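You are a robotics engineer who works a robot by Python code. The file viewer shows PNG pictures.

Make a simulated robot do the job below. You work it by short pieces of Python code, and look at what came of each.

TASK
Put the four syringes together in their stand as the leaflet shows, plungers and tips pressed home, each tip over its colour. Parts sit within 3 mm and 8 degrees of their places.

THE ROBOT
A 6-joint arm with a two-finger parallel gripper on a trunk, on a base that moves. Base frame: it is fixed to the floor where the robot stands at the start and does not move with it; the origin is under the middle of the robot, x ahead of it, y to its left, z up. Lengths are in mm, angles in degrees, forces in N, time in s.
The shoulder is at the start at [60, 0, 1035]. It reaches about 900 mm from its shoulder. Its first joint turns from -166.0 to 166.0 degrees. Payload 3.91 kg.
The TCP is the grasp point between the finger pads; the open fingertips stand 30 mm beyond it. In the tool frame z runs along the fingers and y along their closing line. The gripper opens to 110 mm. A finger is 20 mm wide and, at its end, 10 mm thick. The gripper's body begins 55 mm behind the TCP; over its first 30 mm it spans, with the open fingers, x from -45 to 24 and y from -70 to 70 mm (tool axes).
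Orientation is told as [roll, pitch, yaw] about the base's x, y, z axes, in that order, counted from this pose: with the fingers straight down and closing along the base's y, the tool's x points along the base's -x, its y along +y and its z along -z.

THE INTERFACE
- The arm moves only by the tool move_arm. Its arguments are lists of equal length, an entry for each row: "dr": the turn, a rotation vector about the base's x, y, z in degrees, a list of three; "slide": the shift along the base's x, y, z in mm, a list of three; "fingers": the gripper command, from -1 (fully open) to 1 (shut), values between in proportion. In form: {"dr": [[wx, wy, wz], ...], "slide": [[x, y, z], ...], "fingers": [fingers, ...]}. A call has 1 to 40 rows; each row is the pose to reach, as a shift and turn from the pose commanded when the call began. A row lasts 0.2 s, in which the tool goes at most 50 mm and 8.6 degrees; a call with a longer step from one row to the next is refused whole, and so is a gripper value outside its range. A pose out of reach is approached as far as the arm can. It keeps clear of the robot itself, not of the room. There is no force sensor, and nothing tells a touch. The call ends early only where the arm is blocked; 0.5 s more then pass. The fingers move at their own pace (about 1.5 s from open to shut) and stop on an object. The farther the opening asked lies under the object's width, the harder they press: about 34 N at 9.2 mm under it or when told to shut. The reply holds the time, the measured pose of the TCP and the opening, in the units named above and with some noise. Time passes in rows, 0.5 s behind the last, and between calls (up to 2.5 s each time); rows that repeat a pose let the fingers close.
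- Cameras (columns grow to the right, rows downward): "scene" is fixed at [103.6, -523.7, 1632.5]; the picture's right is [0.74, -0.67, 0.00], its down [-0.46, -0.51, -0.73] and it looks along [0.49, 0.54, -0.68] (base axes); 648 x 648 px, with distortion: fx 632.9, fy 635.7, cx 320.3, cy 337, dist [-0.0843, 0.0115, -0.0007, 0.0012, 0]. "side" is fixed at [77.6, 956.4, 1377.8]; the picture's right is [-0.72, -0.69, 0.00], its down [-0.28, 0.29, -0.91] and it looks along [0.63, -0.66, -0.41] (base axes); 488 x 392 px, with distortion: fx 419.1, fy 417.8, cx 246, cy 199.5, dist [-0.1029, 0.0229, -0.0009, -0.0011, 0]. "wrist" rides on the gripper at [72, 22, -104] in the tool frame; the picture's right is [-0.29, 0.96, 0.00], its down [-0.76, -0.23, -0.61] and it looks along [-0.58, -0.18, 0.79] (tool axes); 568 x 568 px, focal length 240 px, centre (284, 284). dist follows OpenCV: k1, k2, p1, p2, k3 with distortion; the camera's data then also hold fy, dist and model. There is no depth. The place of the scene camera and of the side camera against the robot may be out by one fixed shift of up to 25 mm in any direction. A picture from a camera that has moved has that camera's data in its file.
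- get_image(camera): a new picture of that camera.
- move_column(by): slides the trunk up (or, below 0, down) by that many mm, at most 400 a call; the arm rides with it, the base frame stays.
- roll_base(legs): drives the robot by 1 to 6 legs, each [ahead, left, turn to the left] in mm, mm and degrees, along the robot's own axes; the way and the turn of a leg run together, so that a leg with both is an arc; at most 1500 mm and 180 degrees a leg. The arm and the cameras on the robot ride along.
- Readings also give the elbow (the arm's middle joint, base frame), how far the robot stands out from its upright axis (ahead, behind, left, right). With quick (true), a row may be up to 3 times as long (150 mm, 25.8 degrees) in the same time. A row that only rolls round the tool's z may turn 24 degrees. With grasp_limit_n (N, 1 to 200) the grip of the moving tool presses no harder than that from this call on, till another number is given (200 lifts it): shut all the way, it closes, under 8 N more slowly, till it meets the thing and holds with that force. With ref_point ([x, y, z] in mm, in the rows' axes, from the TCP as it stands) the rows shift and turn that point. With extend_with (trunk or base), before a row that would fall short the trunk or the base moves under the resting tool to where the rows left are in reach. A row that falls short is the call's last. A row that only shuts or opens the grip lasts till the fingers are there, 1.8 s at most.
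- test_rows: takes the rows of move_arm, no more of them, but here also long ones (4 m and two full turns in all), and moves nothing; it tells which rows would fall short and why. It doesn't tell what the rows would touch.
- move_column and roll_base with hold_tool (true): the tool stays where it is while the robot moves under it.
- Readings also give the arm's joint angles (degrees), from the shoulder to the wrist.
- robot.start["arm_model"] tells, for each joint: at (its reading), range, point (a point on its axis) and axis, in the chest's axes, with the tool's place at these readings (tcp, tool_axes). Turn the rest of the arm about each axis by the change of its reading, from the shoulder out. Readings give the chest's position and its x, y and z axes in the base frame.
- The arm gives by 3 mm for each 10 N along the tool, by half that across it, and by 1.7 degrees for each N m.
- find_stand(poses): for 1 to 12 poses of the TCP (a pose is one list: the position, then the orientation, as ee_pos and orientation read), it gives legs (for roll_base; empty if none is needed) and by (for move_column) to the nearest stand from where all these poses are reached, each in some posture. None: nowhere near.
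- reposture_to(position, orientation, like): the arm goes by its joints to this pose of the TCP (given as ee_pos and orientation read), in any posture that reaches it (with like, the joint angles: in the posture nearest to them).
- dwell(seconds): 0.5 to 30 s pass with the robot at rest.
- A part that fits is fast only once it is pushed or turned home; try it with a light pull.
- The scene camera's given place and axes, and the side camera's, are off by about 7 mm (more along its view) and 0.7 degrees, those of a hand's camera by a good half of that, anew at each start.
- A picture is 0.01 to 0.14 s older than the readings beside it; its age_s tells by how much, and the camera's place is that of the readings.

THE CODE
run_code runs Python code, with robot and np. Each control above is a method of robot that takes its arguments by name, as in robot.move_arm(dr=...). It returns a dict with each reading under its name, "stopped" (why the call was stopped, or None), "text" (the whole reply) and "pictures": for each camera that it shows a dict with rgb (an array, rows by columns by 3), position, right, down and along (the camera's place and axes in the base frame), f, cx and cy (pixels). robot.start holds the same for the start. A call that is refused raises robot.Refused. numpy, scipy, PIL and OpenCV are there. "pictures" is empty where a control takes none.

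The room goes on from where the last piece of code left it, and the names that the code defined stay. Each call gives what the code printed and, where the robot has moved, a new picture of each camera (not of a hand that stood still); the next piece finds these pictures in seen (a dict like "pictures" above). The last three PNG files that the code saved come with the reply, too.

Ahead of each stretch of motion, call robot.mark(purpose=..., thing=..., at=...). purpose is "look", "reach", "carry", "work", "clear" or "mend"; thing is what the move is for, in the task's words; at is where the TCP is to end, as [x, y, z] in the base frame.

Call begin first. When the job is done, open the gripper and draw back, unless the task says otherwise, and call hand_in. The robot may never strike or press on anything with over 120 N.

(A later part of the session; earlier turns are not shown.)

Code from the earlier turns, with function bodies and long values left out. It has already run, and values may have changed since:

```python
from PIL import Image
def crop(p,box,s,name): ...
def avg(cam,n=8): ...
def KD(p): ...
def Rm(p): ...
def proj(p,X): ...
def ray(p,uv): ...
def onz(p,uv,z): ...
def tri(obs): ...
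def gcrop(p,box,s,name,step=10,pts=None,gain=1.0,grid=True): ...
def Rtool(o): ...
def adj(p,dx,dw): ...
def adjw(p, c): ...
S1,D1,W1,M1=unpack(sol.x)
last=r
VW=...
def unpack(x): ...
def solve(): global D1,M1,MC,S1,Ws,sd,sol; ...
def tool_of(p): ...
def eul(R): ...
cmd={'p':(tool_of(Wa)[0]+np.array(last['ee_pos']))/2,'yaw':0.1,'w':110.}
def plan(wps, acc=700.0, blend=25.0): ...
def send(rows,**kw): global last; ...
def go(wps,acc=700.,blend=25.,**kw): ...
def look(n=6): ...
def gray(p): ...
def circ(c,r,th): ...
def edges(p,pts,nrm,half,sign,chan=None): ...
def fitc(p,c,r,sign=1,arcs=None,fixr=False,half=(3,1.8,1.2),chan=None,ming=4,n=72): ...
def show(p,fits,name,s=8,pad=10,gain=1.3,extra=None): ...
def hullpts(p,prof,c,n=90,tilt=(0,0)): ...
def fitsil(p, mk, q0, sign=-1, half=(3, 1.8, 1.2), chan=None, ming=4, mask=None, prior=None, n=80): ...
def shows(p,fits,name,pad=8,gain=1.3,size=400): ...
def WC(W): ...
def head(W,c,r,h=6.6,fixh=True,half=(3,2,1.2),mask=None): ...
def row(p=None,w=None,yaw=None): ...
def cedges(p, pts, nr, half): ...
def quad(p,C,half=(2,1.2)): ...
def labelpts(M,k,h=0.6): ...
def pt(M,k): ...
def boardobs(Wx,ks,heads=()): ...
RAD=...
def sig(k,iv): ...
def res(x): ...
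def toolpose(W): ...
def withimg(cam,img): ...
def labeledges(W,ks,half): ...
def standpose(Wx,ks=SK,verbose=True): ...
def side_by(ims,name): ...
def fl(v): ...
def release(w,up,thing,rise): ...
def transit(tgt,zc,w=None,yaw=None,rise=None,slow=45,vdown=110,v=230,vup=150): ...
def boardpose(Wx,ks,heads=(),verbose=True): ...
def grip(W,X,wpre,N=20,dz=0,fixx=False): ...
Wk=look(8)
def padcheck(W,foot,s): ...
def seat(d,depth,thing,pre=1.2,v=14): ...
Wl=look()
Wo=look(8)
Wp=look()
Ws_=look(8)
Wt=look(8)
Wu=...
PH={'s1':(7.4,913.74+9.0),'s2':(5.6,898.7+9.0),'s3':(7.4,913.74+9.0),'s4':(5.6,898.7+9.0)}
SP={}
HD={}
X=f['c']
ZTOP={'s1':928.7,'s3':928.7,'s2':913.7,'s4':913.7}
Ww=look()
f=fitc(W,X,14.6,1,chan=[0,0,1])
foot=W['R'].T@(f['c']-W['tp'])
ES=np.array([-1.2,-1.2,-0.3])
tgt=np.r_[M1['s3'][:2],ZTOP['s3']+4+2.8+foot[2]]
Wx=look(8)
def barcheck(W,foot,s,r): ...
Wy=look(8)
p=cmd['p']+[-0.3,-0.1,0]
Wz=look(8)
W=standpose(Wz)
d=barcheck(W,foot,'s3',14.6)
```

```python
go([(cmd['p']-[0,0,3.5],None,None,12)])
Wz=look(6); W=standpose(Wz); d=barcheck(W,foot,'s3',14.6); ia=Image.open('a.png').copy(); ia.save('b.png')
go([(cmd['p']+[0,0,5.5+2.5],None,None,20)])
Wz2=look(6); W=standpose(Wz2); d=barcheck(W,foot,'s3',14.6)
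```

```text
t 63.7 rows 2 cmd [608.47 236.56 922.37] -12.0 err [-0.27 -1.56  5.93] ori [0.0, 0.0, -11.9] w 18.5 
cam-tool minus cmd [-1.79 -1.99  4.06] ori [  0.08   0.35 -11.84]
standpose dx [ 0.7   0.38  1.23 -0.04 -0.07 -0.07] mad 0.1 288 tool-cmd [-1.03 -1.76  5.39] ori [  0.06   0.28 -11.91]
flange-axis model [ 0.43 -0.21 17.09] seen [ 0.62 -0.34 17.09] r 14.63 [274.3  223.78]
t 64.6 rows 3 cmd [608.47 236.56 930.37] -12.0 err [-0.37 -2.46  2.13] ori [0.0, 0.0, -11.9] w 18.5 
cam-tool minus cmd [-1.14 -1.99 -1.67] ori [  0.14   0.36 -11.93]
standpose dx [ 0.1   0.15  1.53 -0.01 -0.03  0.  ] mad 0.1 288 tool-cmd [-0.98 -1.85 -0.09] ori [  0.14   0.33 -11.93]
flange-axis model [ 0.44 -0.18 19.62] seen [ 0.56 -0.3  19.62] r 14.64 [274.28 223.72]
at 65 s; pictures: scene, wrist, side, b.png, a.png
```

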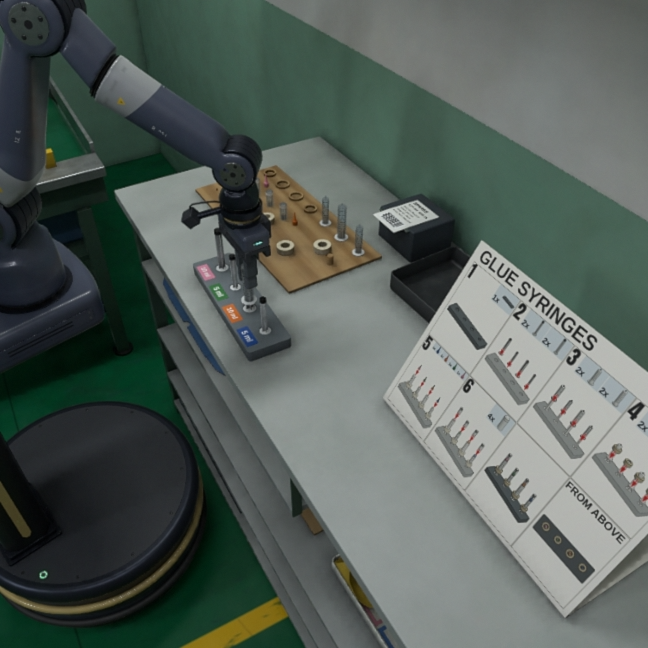

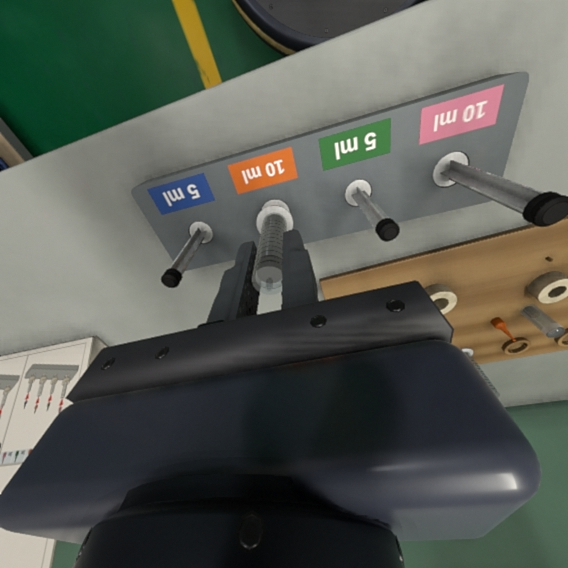

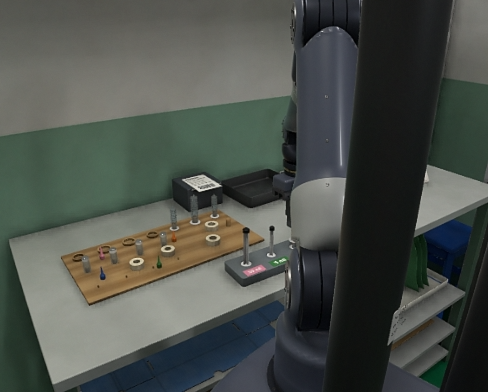

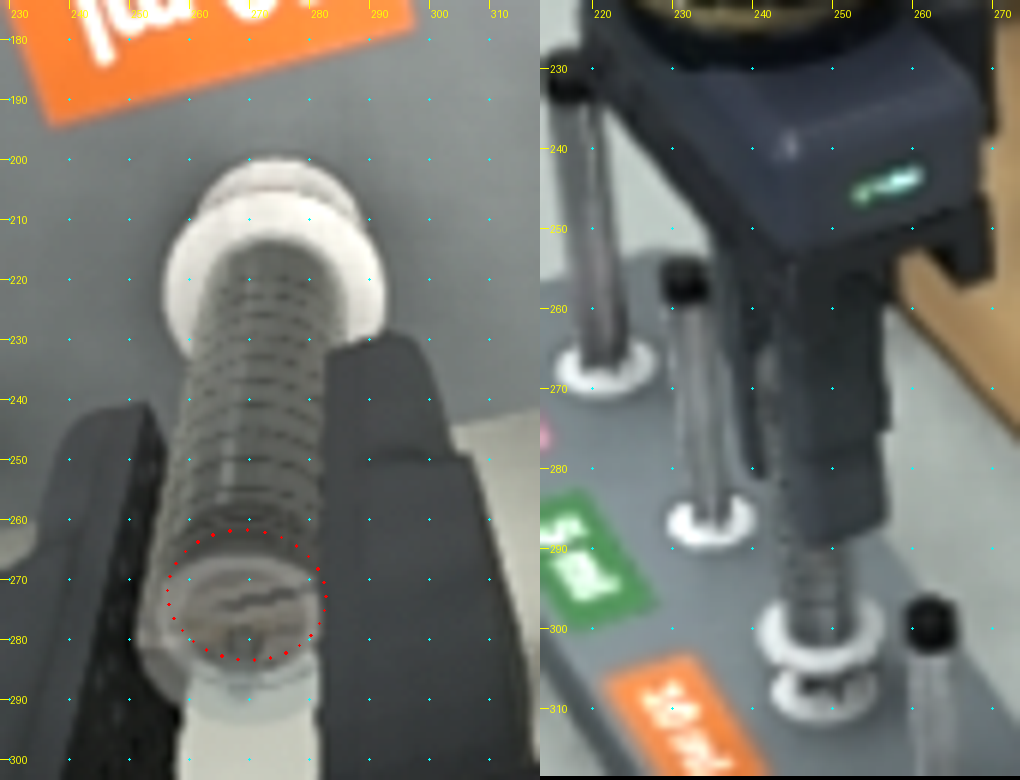

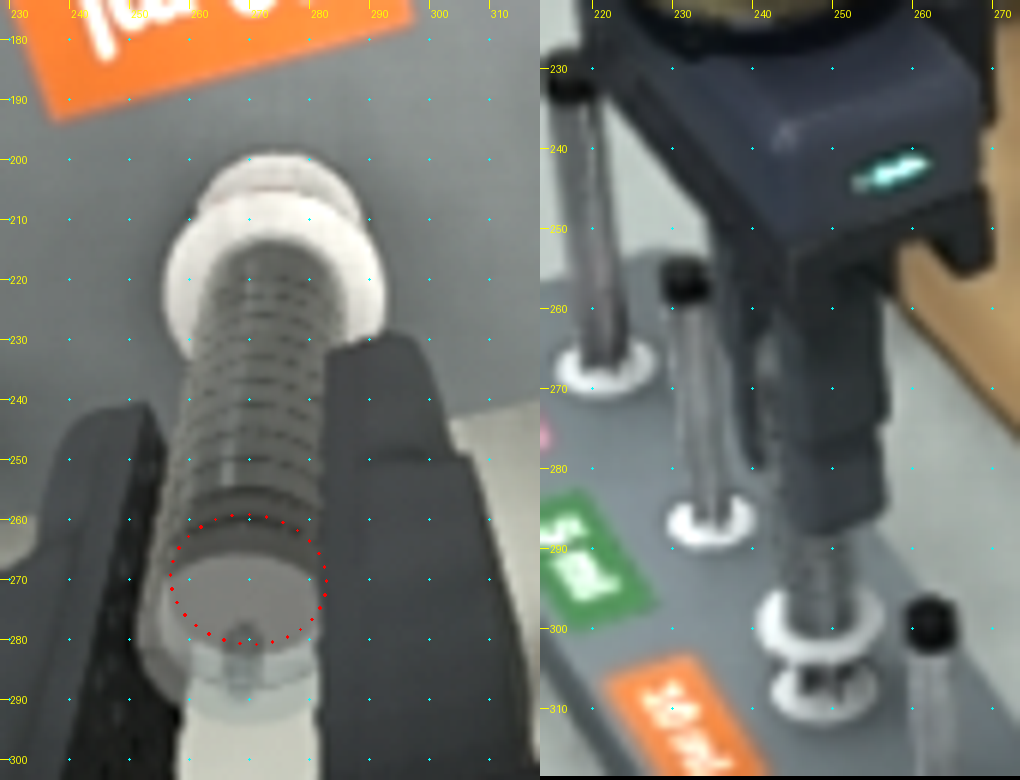

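```python
for nm,Wx_ in [('k',Wk),('l',Wl),('o',Wo),('p',Wp),('s',Ws_),('t',Wt),('u',Wu),('x',Wx),('y',Wy),('z',Wz),('Z',Wz2)]: SP[nm]=standpose(Wx_,verbose=False)
Sx=withimg(S1,avg('scene',10)); Dx=withimg(D1,avg('side',10))
for s,views in [('s1','xyzZ'),('s2','stuxyzZ'),('s4','opxyzZ'),('s3','klopstu')]:
    obs=[]
    for nm in views:
        W=SP[nm]; c=np.r_[M1[s][:2],PH[s][1]+1]; f=head(W,c,PH[s][0],half=(4,2.5,1.2)); obs.append((W,proj(W,[f['q'][0],f['q'][1],c[2]])[0])); print('  ',s,nm,f['q'][:2]-c[:2],round(f['q'][2],2),round(f['mad'],2))
    if s!='s3':
        f=head(Sx,c,PH[s][0],half=(2,1.5,1)); obs.append((Sx,proj(Sx,[f['q'][0],f['q'][1],c[2]])[0]))
    X,e=tri(obs); HD[s]=X; print(s,'head',X,X[:2]-M1[s][:2],np.round(e,2))
ims=[]
for s in ['s1','s2','s4']:
    W=SP['z']; u,v=np.round(proj(W,M1[s])[0]).astype(int); ims.append(gcrop(W,(u-24,v-24,u+24,v+24),10,None,grid=False,gain=1.2,pts=proj(W,circ(M1[s],RAD[s],np.linspace(0,6.28,30)))))
side_by(ims,'a.png')
```

```text
s1 x [-0. -0.] 7.39 0.09
   s1 y [0.06 0.11] 7.42 0.1
   s1 z [ 0.01 -0.19] 7.49 0.1
   s1 Z [ 0.04 -0.24] 7.52 0.11
s1 head [641.28 370.64 923.55] [0.2  0.04] [0.1  0.13 0.06 0.11 0.13]
   s2 s [-0.08  0.12] 5.59 0.08
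   s2 t [-0.   -0.23] 5.61 0.1
   s2 u [0.05 0.03] 5.61 0.1
   s2 x [-0.    0.02] 5.57 0.09
   s2 y [0.05 0.06] 5.58 0.09
   s2 z [-0.   -0.08] 5.66 0.1
   s2 Z [ 0.01 -0.1 ] 5.66 0.1
s2 head [623.91 302.75 908.85] [-0.1   0.03] [0.16 0.1  0.15 0.06 0.09 0.14 0.17 0.38]
   s4 o [-0.19  0.01] 5.6 0.11
   s4 p [-0.05  0.06] 5.63 0.16
   s4 x [-0.08  0.05] 5.5 0.0
   s4 y [-0.   -0.06] 5.5 0.01
   s4 z [-0.05  0.07] 5.55 0.1
   s4 Z [-0.05  0.13] 5.56 0.1
s4 head [589.77 166.95 908.62] [-0.06 -0.02] [0.14 0.05 0.04 0.11 0.04 0.08 0.1 ]
   s3 k [0.05 0.17] 7.5 0.14
   s3 l [0.2  0.01] 7.55 0.11
   s3 o [-0.12 -0.12] 7.44 0.15
   s3 p [-0.09  0.23] 7.41 0.11
   s3 s [-0.06  0.34] 7.39 0.14
   s3 t [-0.07 -0.04] 7.39 0.15
   s3 u [0.04 0.35] 7.39 0.14
s3 head [606.89 234.94 923.74] [-0.01  0.09] [0.1  0.19 0.2  0.09 0.11 0.11 0.15]
at 65 s; pictures: a.png
```

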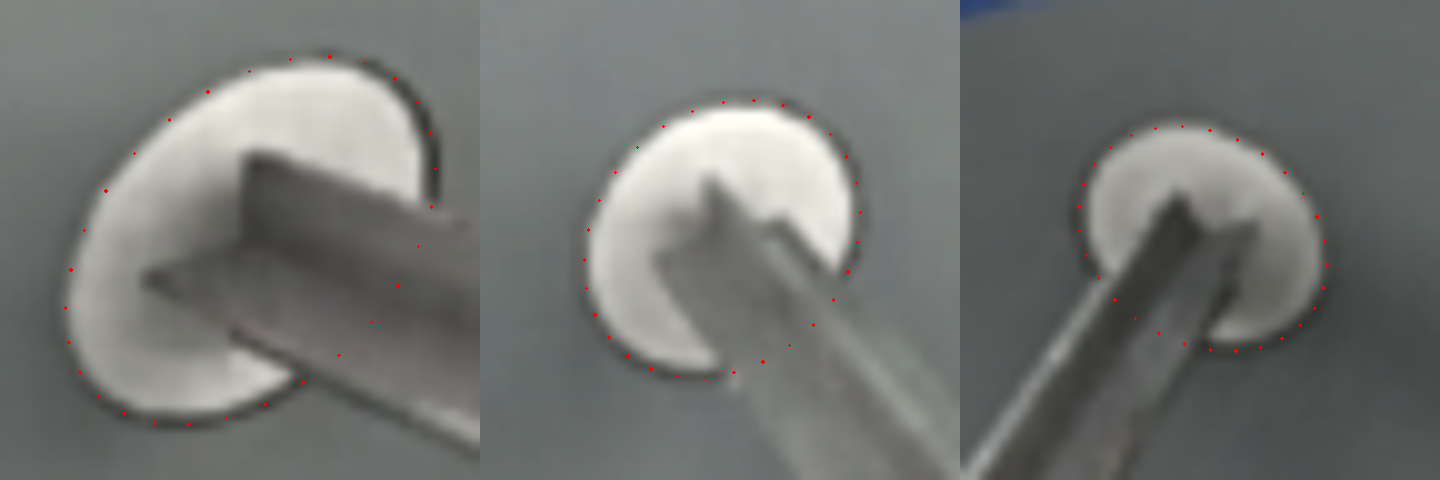

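```python
zhome=927.8   # command height at which the barrel just meets the head
p=cmd['p'].copy()
robot.mark(purpose='work',thing='10 ml barrel',at=[p[0],p[1],zhome])
go([([p[0],p[1],zhome+14],None,None,50)])
go([([p[0]-.15,p[1],zhome+2],None,None,40),([p[0]-.15,p[1],zhome-10],None,None,18)],blend=2)
W=standpose(look(6)); d=barcheck(W,foot,'s3',14.6); Image.open('a.png').save('b.png')
go([([p[0]-.15,p[1],zhome+1.0],None,None,22)])
W=standpose(look(6)); d=barcheck(W,foot,'s3',14.6)
```

```text
t 65.4 rows 2 cmd [608.47 236.56 941.8 ] -12.0 err [-1.57 -1.06 -1.7 ] ori [0.0, 0.1, -11.9] w 18.5 
t 66.6 rows 5 cmd [608.32 236.56 917.8 ] -12.0 err [-1.32 -2.06  9.8 ] ori [-0.1, -0.1, -11.9] w 18.5 
cam-tool minus cmd [-2.19 -1.89  9.6 ] ori [ -0.09   0.19 -11.95]
standpose dx [ 0.92  0.23  0.22  0.02 -0.09  0.02] mad 0.1 288 tool-cmd [-1.09 -1.61  9.89] ori [ -0.06   0.11 -11.93]
flange-axis model [ 0.41 -0.25 17.02] seen [ 0.56 -0.39 17.02] r 14.66 [274.27 223.77]
t 67.4 rows 3 cmd [608.32 236.56 928.8 ] -12.0 err [-1.12 -2.26 -0.9 ] ori [0.0, 0.1, -11.9] w 18.5 
cam-tool minus cmd [-1.62 -1.28 -0.8 ] ori [  0.06   0.38 -11.89]
standpose dx [ 0.66 -0.39 -0.1  -0.02 -0.06 -0.04] mad 0.1 288 tool-cmd [-0.89 -1.76 -0.8 ] ori [  0.05   0.32 -11.94]
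flange-axis model [ 0.38 -0.22 17.34] seen [ 0.55 -0.38 17.34] r 14.66 [274.26 223.81]
at 67 s; pictures: scene, wrist, side, b.png, a.png
```

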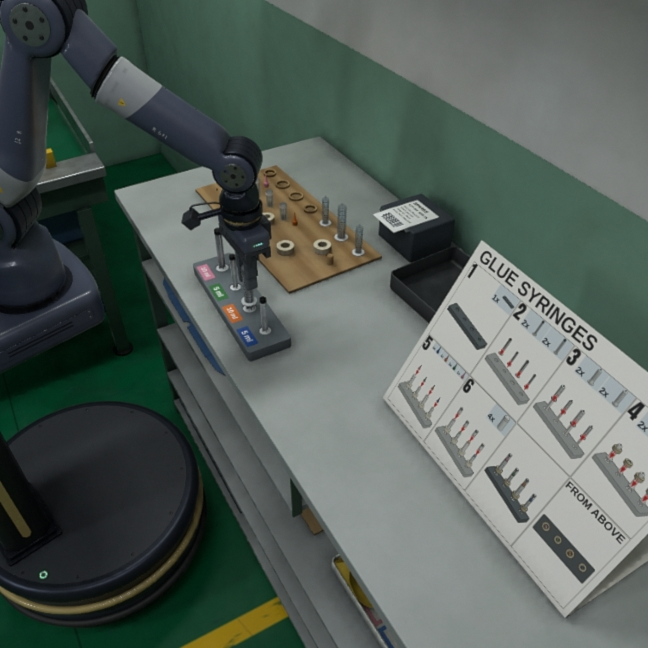

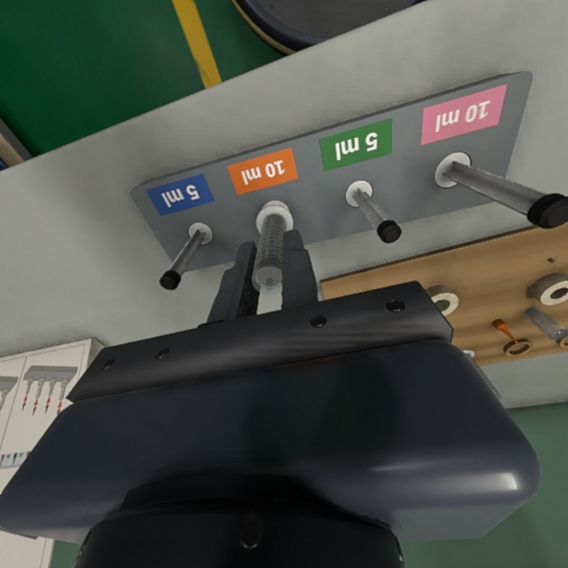

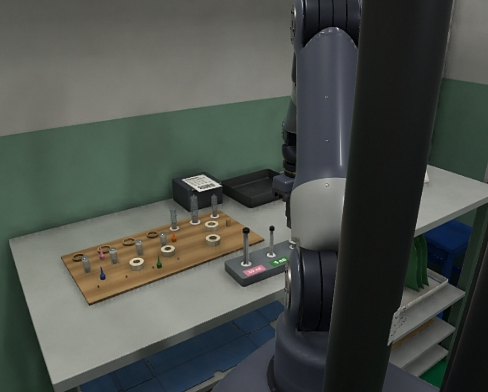

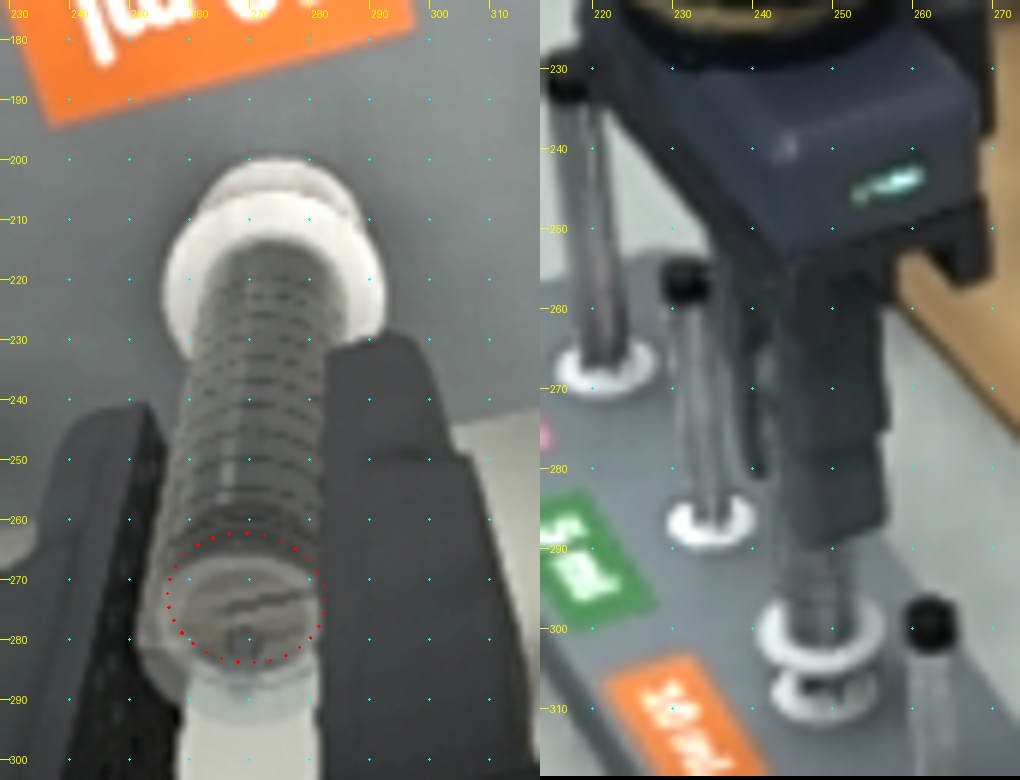

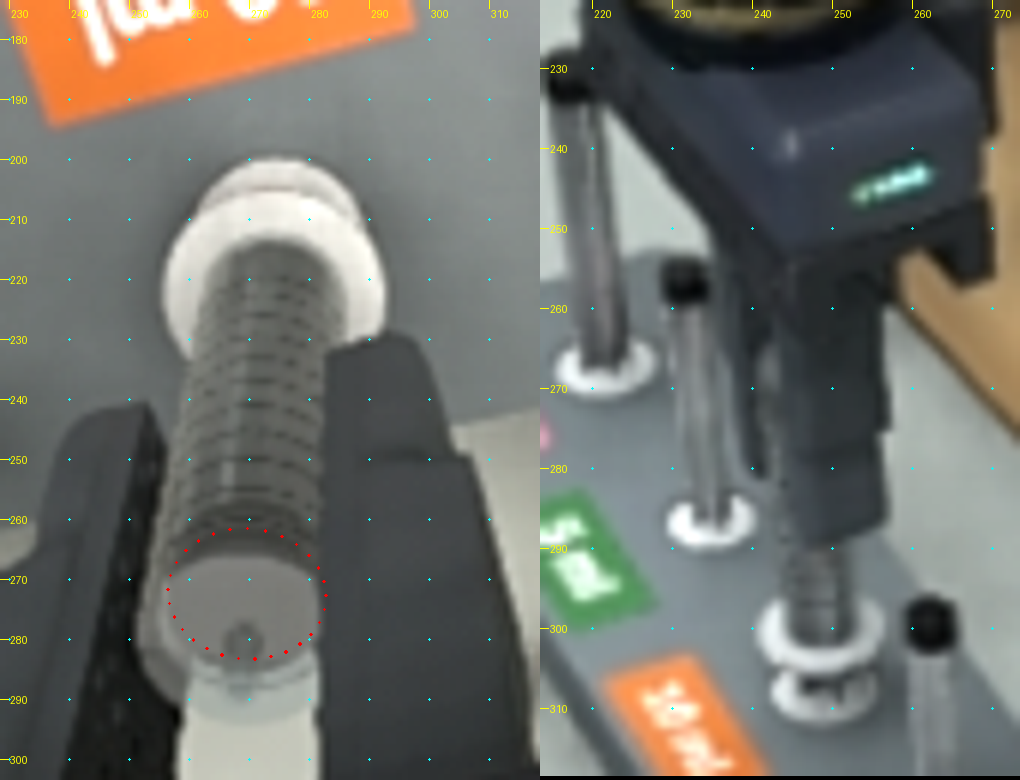

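```python
send([row(cmd['p']+[0,0,1.0])])
W=standpose(look(8)); d=barcheck(W,foot,'s3',14.6)
```

```text
t 67.8 rows 1 cmd [608.32 236.56 929.8 ] -12.0 err [-1.22 -0.86  0.7 ] ori [0.0, 0.0, -12.0] w 18.5 
cam-tool minus cmd [-1.75 -1.87 -0.71] ori [  0.03   0.32 -11.91]
standpose dx [ 0.63  0.12  0.74  0.01 -0.07 -0.03] mad 0.1 288 tool-cmd [-1.   -1.76  0.09] ori [  0.06   0.25 -11.95]
flange-axis model [ 0.35 -0.21 19.23] seen [ 0.48 -0.36 19.23] r 14.66 [274.28 223.75]
at 68 s; pictures: scene, wrist, side, a.png
```

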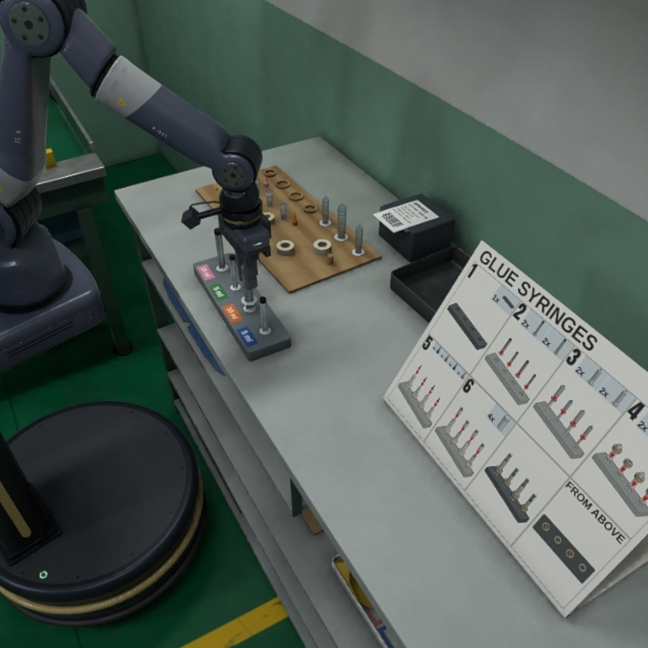

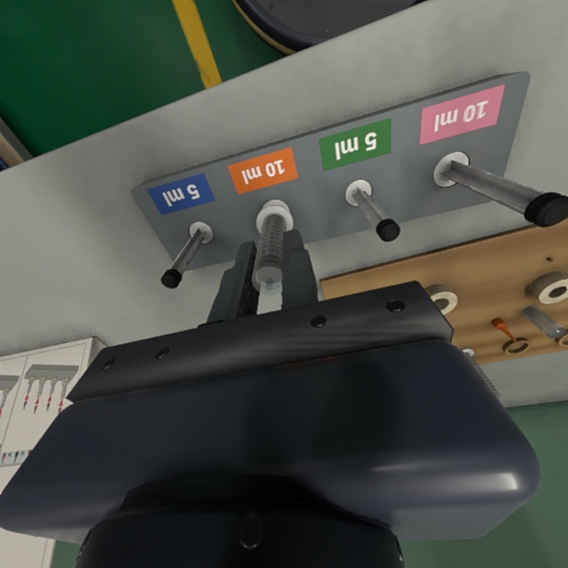

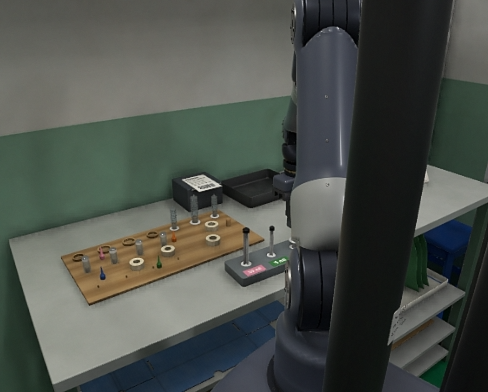

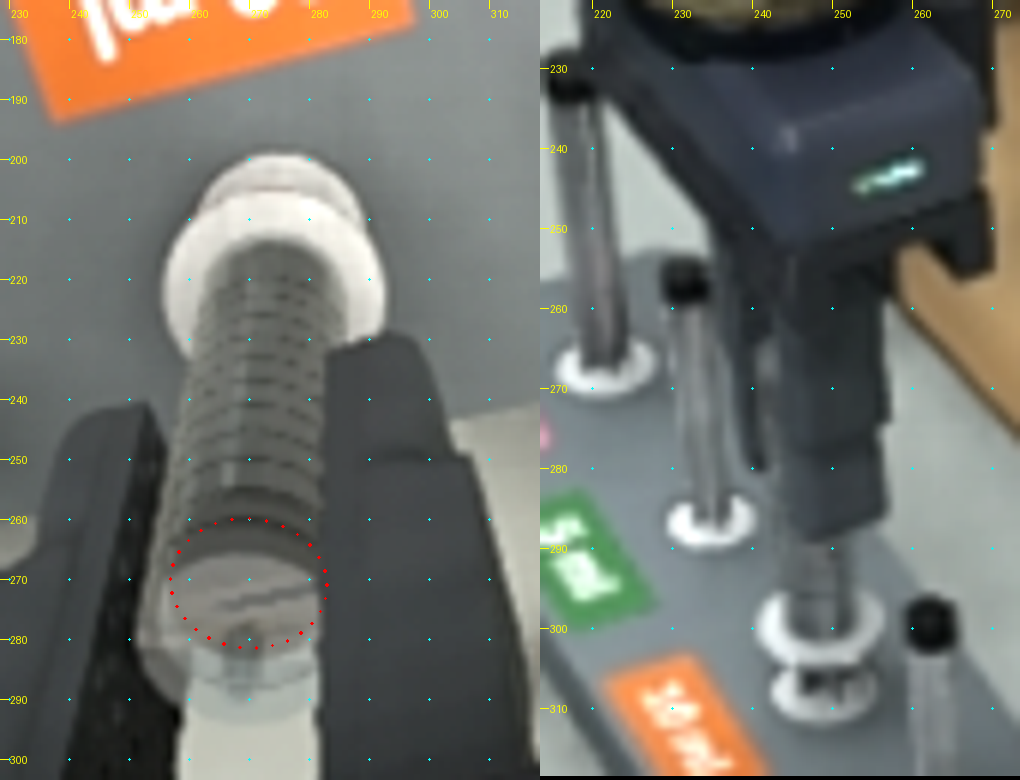

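```python
p=cmd['p'].copy()
go([([p[0],p[1],zhome+16],None,None,50)])
go([([p[0],p[1],zhome+2],None,None,40),([p[0],p[1],zhome-5],None,None,18)],blend=2)
W=standpose(look(6)); d=barcheck(W,foot,'s3',14.6)
send([row([p[0],p[1],zhome+z]) for z in (-2.5,-0.5,0.4,0.8,0.9,0.9)])
W=standpose(look(10)); d=barcheck(W,foot,'s3',14.6)
```

```text
t 68.5 rows 2 cmd [608.32 236.56 943.8 ] -12.0 err [-1.02 -2.76  0.7 ] ori [0.0, 0.0, -12.0] w 18.5 
t 69.5 rows 4 cmd [608.32 236.56 922.8 ] -12.0 err [-0.22 -1.16  5.7 ] ori [-0.1, 0.0, -11.9] w 18.5 
cam-tool minus cmd [-0.54 -2.69  5.59] ori [ -0.08   0.19 -11.88]
standpose dx [-0.28  1.06 -0.42  0.05  0.05 -0.04] mad 0.1 288 tool-cmd [-0.93 -1.58  5.08] ori [ -0.04   0.25 -11.93]
flange-axis model [ 0.39 -0.15 17.22] seen [ 0.56 -0.32 17.22] r 14.66 [274.29 223.79]
t 70.8 rows 6 cmd [608.32 236.56 928.7 ] -12.0 err [-1.02 -1.46 -0.9 ] ori [0.0, 0.1, -11.9] w 18.5 
cam-tool minus cmd [-1.45 -1.91  0.77] ori [  0.04   0.33 -11.88]
standpose dx [ 0.55  0.15 -1.07  0.04 -0.04 -0.05] mad 0.1 288 tool-cmd [-0.85 -1.74 -0.29] ori [  0.09   0.3  -11.93]
flange-axis model [ 0.44 -0.15 17.74] seen [ 0.57 -0.33 17.74] r 14.67 [274.2  223.77]
at 71 s; pictures: scene, wrist, side, a.png
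```

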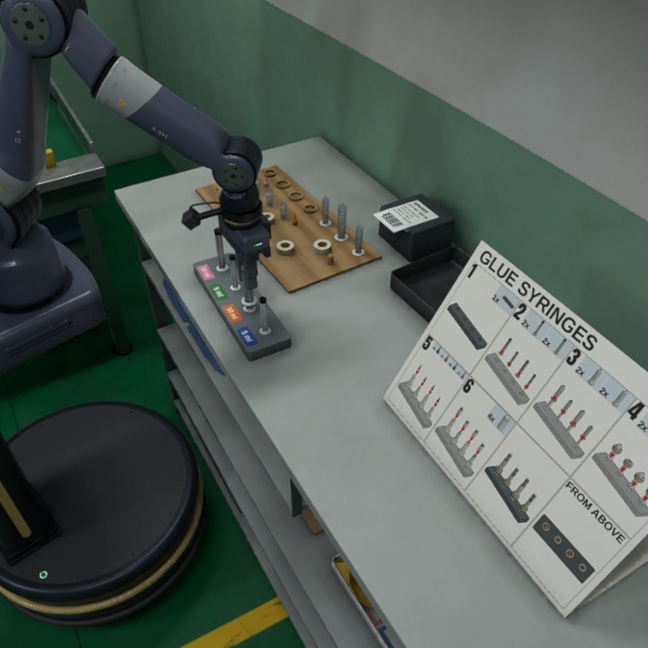

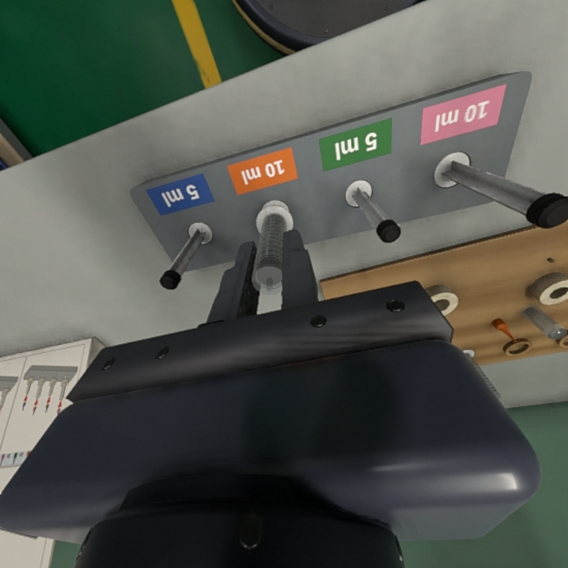

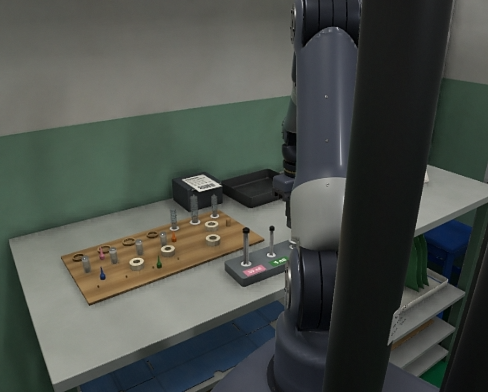

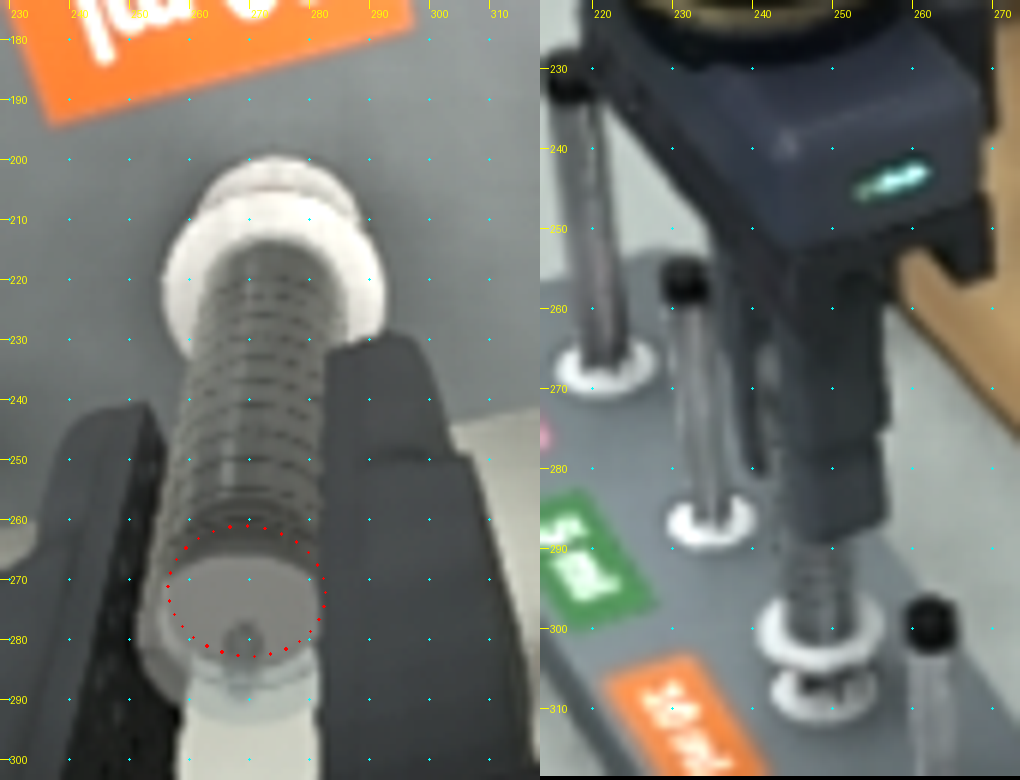

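```python
Wcur=look(16); Wcur1=standpose(Wcur)
def prof(Wx_,u0,u1,v0,v1): return gray(Wx_)[v0:v1,u0:u1].mean((1,2))
def edgepos(y,v0,sign):
    from scipy.interpolate import CubicSpline
    cs=CubicSpline(np.arange(len(y))+v0,y); x=np.arange(v0+1,v0+len(y)-2,.01); g=sign*(cs(x+.5)-cs(x-.5)); return round(float(x[g.argmax()]),2)
for nm,Wx_,Wp_ in [('pressed',Wz,SP['z']),('pulled2.5',Wz2,SP['Z']),('now',Wcur,Wcur1)]:
    ax=M1['s3']; dirn=Wp_['position'][:2]-ax[:2]; dirn/=np.linalg.norm(dirn)
    print(nm,'head far',edgepos(prof(Wx_,273,278,277,290),277,1),'pred',proj(Wp_,[*(ax[:2]-7.4*dirn),925.7])[0],'| head near',edgepos(prof(Wx_,268,274,251,261),251,-1),'pred',proj(Wp_,[*(ax[:2]+7.4*dirn),920])[0],'| pad near',edgepos(prof(Wx_,272,278,195,204),195,1),'pred',proj(Wp_,[*(ax[:2]+12.9*dirn),ax[2]])[0],'| bore end',edgepos(prof(Wx_,266,272,262,271),262,1))
side_by([gcrop(w,(245,190,300,300),8,None,gain=1.6,grid=False) for w in (Wz,Wz2,Wcur)],'a.png')
```

```text
cam-tool minus cmd [-1.45 -1.91  0.77] ori [  0.04   0.33 -11.88]
standpose dx [ 0.55  0.17 -1.08  0.04 -0.04 -0.05] mad 0.1 288 tool-cmd [-0.86 -1.73 -0.3 ] ori [  0.09   0.3  -11.93]
pressed head far 284.88 pred [268.69 283.48] | head near 254.33 pred [271.18 256.49] | pad near 200.36 pred [276.43 199.65] | bore end 266.3
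pulled2.5 head far 282.25 pred [269.03 280.83] | head near 254.45 pred [271.44 254.13] | pad near 199.42 pred [276.44 198.7 ] | bore end 265.96
now head far 284.47 pred [268.68 282.83] | head near 254.35 pred [271.16 255.93] | pad near 199.99 pred [276.37 199.47] | bore end 266.27
at 71 s; pictures: a.png
```

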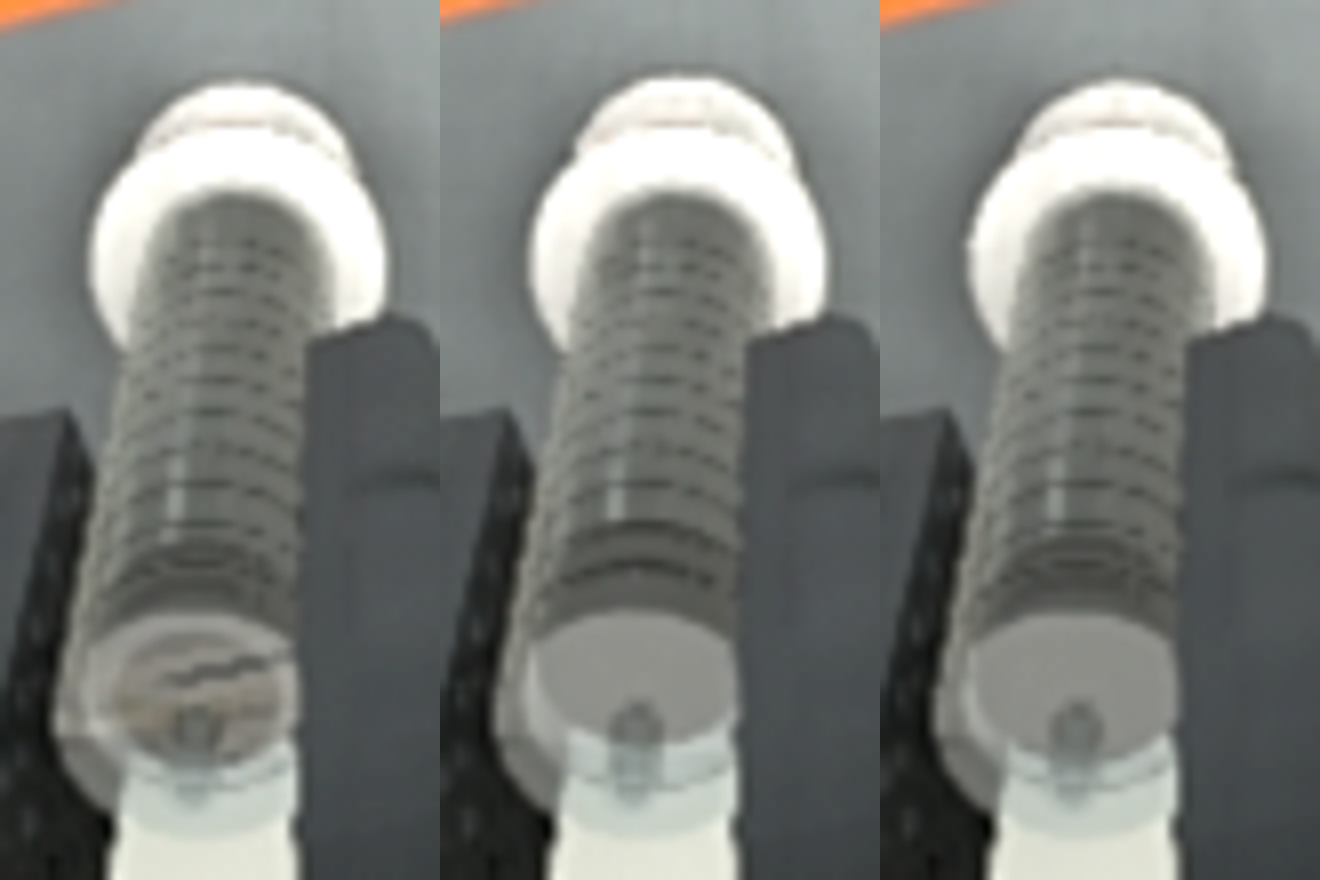

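```python
p=cmd['p'].copy()
send([row([p[0],p[1],zhome-1.5]),row([p[0],p[1],zhome-3.5])])
release(32,3.0,'10 ml barrel',65)
tgt=np.r_[M1['b3f'][:2],884]; EB=np.array([-1.4,-1.5,0.0])
robot.mark(purpose='reach',thing='5 ml barrel',at=fl(tgt))
transit(tgt-EB,(995,965),w=30)
Wv=look(); W=boardpose(Wv,['b1f','b2f','b3f','r4','r3'])
f=fitc(W,M1['b3f'],12.9,1,chan=[0,0,1]); X=f['c']; print('flange in tool',W['R'].T@(X-W['tp']),f['r'])
gcrop(avg('scene',6),(205,215,285,340),8,'a.png',gain=1.3)
```

```text
t 71.4 rows 2 cmd [608.32 236.56 924.3 ] -12.0 err [-1.02 -1.56  3.  ] ori [0.0, 0.0, -11.9] w 18.5 
t 72.2 rows 2 cmd [608.32 236.56 927.3 ] -12.0 err [-0.62 -1.86  0.  ] ori [0.0, 0.1, -11.9] w 32.6 
t 75.4 rows 13 cmd [893.4  237.95 884.  ] -12.0 err [-0.9  -2.55 -0.3 ] ori [-0.3, 0.1, -12.0] w 30.7 
cam-tool minus cmd [ 0.1  -2.65 -0.22] ori [ -0.28   0.26 -12.  ]
Traceback (most recent call last):
  File "code20", line 12, in boardobs
    f=fitc(W,M1[k],RAD[k],1,half=(3,2,1.2),chan=[0,0,1]); ob[k]=tuple(f['uv'])
  File "code14", line 22, in fitc
    XY=onz(p,E,c[2])[:,:2]; w=np.sqrt(np.minimum(g[m]/np.median(g[m]),1.5))
       ~~~^^^^^^^^^^
  File "code2", line 19, in onz
    v=ray(p,uv); t=(z-p['position'][2])/v[:,2]; return p['position']+v*t[:,None]
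  File "code2", line 16, in ray
    K,d=KD(p); n=cv2.undistortPoints(np.array(uv,float).reshape(-1,1,2),K,d).reshape(-1,2)
                 ~~~~~~~~~~~~~~~~~~~^^^^^^^^^^^^^^^^^^^^^^^^^^^^^^^^^^^^^^^^
cv2.error: OpenCV(4.12.0) /io/opencv/modules/calib3d/src/undistort.dispatch.cpp:347: error: (-215:Assertion failed) CV_IS_MAT(_src) && CV_IS_MAT(_dst) && (_src->rows == 1 || _src->cols == 1) && (_dst->rows == 1 || _dst->cols == 1) && _src->cols + _src->rows - 1 == _dst->rows + _dst->cols - 1 && (CV_MAT_TYPE(_src->type) == CV_32FC2 || CV_MAT_TYPE(_src->type) == CV_64FC2) && (CV_MAT_TYPE(_dst->type) == CV_32FC2 || CV_MAT_TYPE(_dst->type) == CV_64FC2) in function 'cvUndistortPointsInternal'
at 75 s; pictures: scene, wrist, side
```

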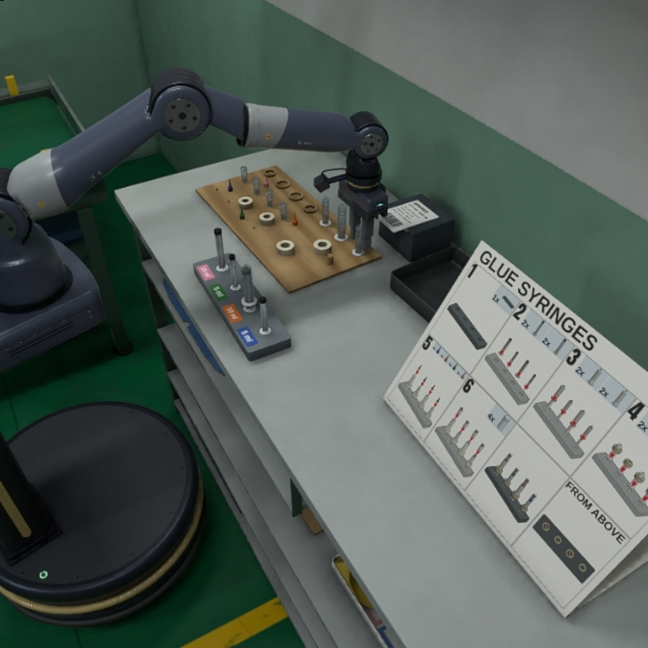

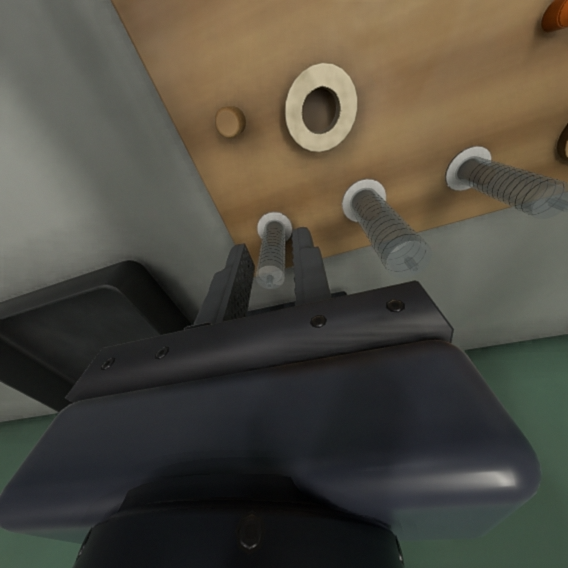

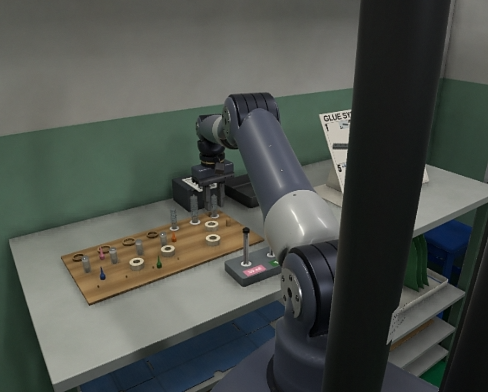

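```python
def pickbarrel(W,k,marks,s,zc):
    global foot,Wx
    r=RAD[k]; big=r>14; thing='10 ml barrel' if big else '5 ml barrel'
    f=fitc(W,M1[k],r,1,chan=[0,0,1]); X=f['c']; print('flange in tool',W['R'].T@(X-W['tp']),f['r'])
    grip(W,X,27 if big else 23,N=32,fixx=True)
    Ww=look(); W=boardpose(Ww,marks)
    f=fitc(W,X,r,1,chan=[0,0,1]); foot=W['R'].T@(f['c']-W['tp']); print('foot',foot,f['c']-X,f['uv'])
    assert abs(last['gripper_width']-(18.4 if big else 14.8))<1.5
    tgt=np.r_[M1[s][:2],ZTOP[s]+4+2.8+foot[2]]
    robot.mark(purpose='carry',thing=thing,at=fl(tgt))
    transit(tgt-ES,(tgt[2]+zc[0],tgt[2]+zc[1]),rise=(22,70),vdown=80)
    Wx=look(8); W=standpose(Wx); return barcheck(W,foot,s,r)
W=boardpose(Wv,['b1f','b2f','b3f','r4']); VW.append((Wv,dict(W['ob'])))
ES=np.array([-1.4,-1.3,0.0])
d=pickbarrel(W,'b3f',['b1f','b2f','r4'],'s4',(5,28))
```

```text
boardpose dx [ 0.28  0.19 -0.33 -0.04 -0.02 -0.04] res [0.07 0.06 0.11 0.08] tool-cmd [ 0.38 -2.57 -0.49] ori [ -0.31   0.24 -12.04]
flange in tool [ 1.84  0.93 56.94] 12.845186100343659
t 76.4 rows 2 cmd [891.87 239.59 884.  ] -12.0 err [ 1.83 -1.79  0.2 ] ori [-0.1, 0.2, -12.1] w 14.9 
cam-tool minus cmd [ 0.22 -1.93  0.81] ori [  0.07   0.37 -11.92]
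boardpose dx [ 0.13 -0.01 -1.43 -0.08  0.06 -0.11] res [0.16 0.05 0.07] tool-cmd [ 0.15 -2.22 -0.62] ori [ -0.02   0.41 -12.04]
foot [-0.42 -0.55 56.82] [0.04 0.39 0.  ] [273.23 232.17]
t 79.4 rows 13 cmd [591.23 168.27 977.32] -12.0 err [-2.13  0.13  0.08] ori [-0.1, 0.2, -12.1] w 14.9 
cam-tool minus cmd [-2.43 -1.9  -0.31] ori [  0.02   0.22 -11.97]
standpose dx [ 0.92  0.42  0.06 -0.01 -0.1  -0.  ] mad 0.1 288 tool-cmd [-1.31 -1.5  -0.13] ori [  0.04   0.12 -11.97]
flange-axis model [ 0.28 -0.77 81.77] seen [ 0.09 -0.55 81.77] r 12.73 [273.38 231.84]
at 79 s; pictures: scene, wrist, side, a.png
```

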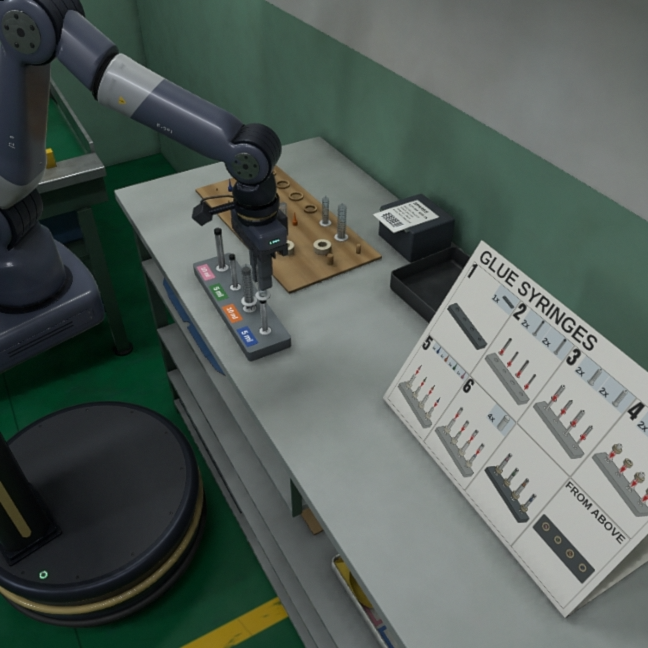

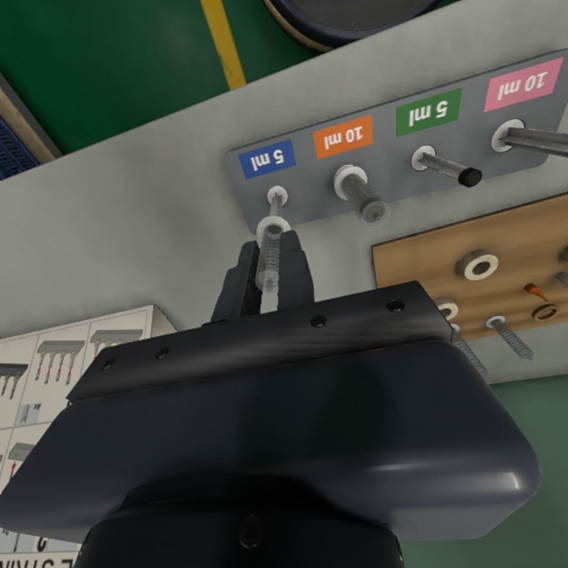

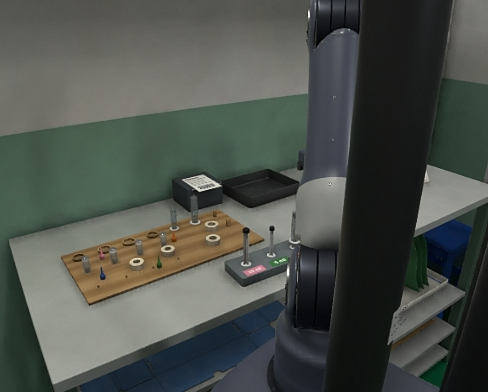

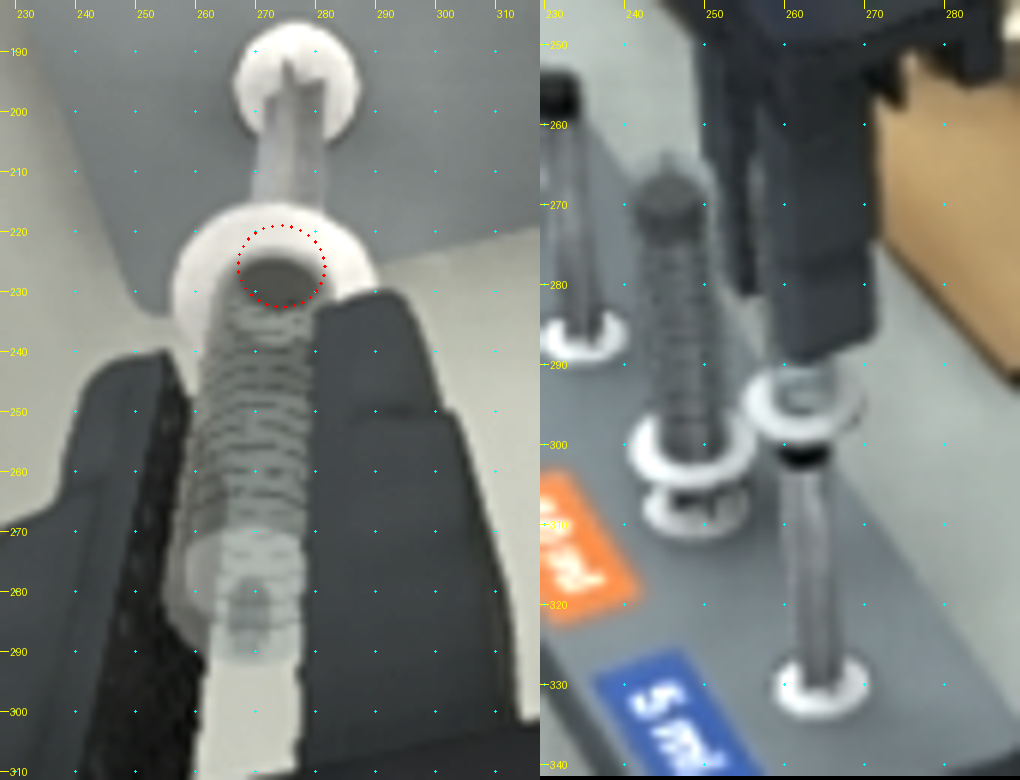

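```python
def slidehome(d,s,r,press=6):
    thing='10 ml barrel' if r>14 else '5 ml barrel'
    z0=d[2]; seat([d[0],d[1]],11,thing,pre=2.2,v=22)
    W=standpose(look(6)); d=barcheck(W,foot,s,r)
    assert abs((z0-d[2])-11)<2.2,'did not enter'
    p=cmd['p']-[d[0]*.6,d[1]*.6,0]; L=d[2]-17.2
    robot.mark(purpose='work',thing=thing,at=fl(p-[0,0,L]))
    go([(p-[0,0,L-3],None,None,70),(p-[0,0,L+press],None,None,20)],blend=3)
    W=standpose(look(6)); d=barcheck(W,foot,s,r); return d,W
d,W=slidehome(d,'s4',12.9); Image.open('a.png').save('b.png')
zh=W['tp'][2]; p=cmd['p'].copy(); print('tool z at home',zh)
send([row([p[0],p[1],zh+z]) for z in (-3,-0.5,0.6,1.1,1.1)])
W=standpose(look(10)); d=barcheck(W,foot,'s4',12.9)
```

```text
t 80.6 rows 4 cmd [591.14 168.81 966.32] -12.0 err [-0.84 -1.61  1.08] ori [-0.1, 0.2, -12.1] w 14.9 
cam-tool minus cmd [-1.46 -2.19  0.6 ] ori [ -0.02   0.31 -12.06]
standpose dx [ 0.47  0.66 -0.24  0.03 -0.05  0.07] mad 0.1 275 tool-cmd [-0.84 -1.39  0.38] ori [  0.02   0.27 -11.99]
flange-axis model [ 0.5  -0.1  71.27] seen [ 0.42  0.09 71.27] r 12.82 [273.43 231.96]
t 81.9 rows 6 cmd [590.88 168.76 906.24] -12.0 err [-1.28 -1.66  5.46] ori [-0.2, 0.2, -12.1] w 14.9 
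cam-tool minus cmd [-1.72 -2.15  6.93] ori [ -0.05   0.35 -11.96]
standpose dx [ 0.87  0.67 -0.66 -0.02 -0.03 -0.03] mad 0.1 228 tool-cmd [-0.82 -1.56  6.33] ori [ -0.06   0.31 -11.99]
flange-axis model [ 0.21 -0.39 17.16] seen [ 0.48 -0.3  17.16] r 12.91 [273.54 232.4 ]
tool z at home 912.5782763835264
t 83.0 rows 5 cmd [590.88 168.76 913.68] -12.0 err [-1.28 -1.86 -1.68] ori [0.0, 0.3, -12.1] w 14.9 
cam-tool minus cmd [-1.41 -2.57 -0.3 ] ori [  0.1    0.23 -11.9 ]
standpose dx [ 0.49  0.91 -0.56 -0.01  0.   -0.08] mad 0.1 230 tool-cmd [-0.99 -1.77 -0.86] ori [  0.09   0.23 -11.98]
flange-axis model [ 0.16 -0.47 17.4 ] seen [ 0.4  -0.42 17.4 ] r 12.85 [273.47 232.37]
at 83 s; pictures: scene, wrist, side, b.png, a.png
```

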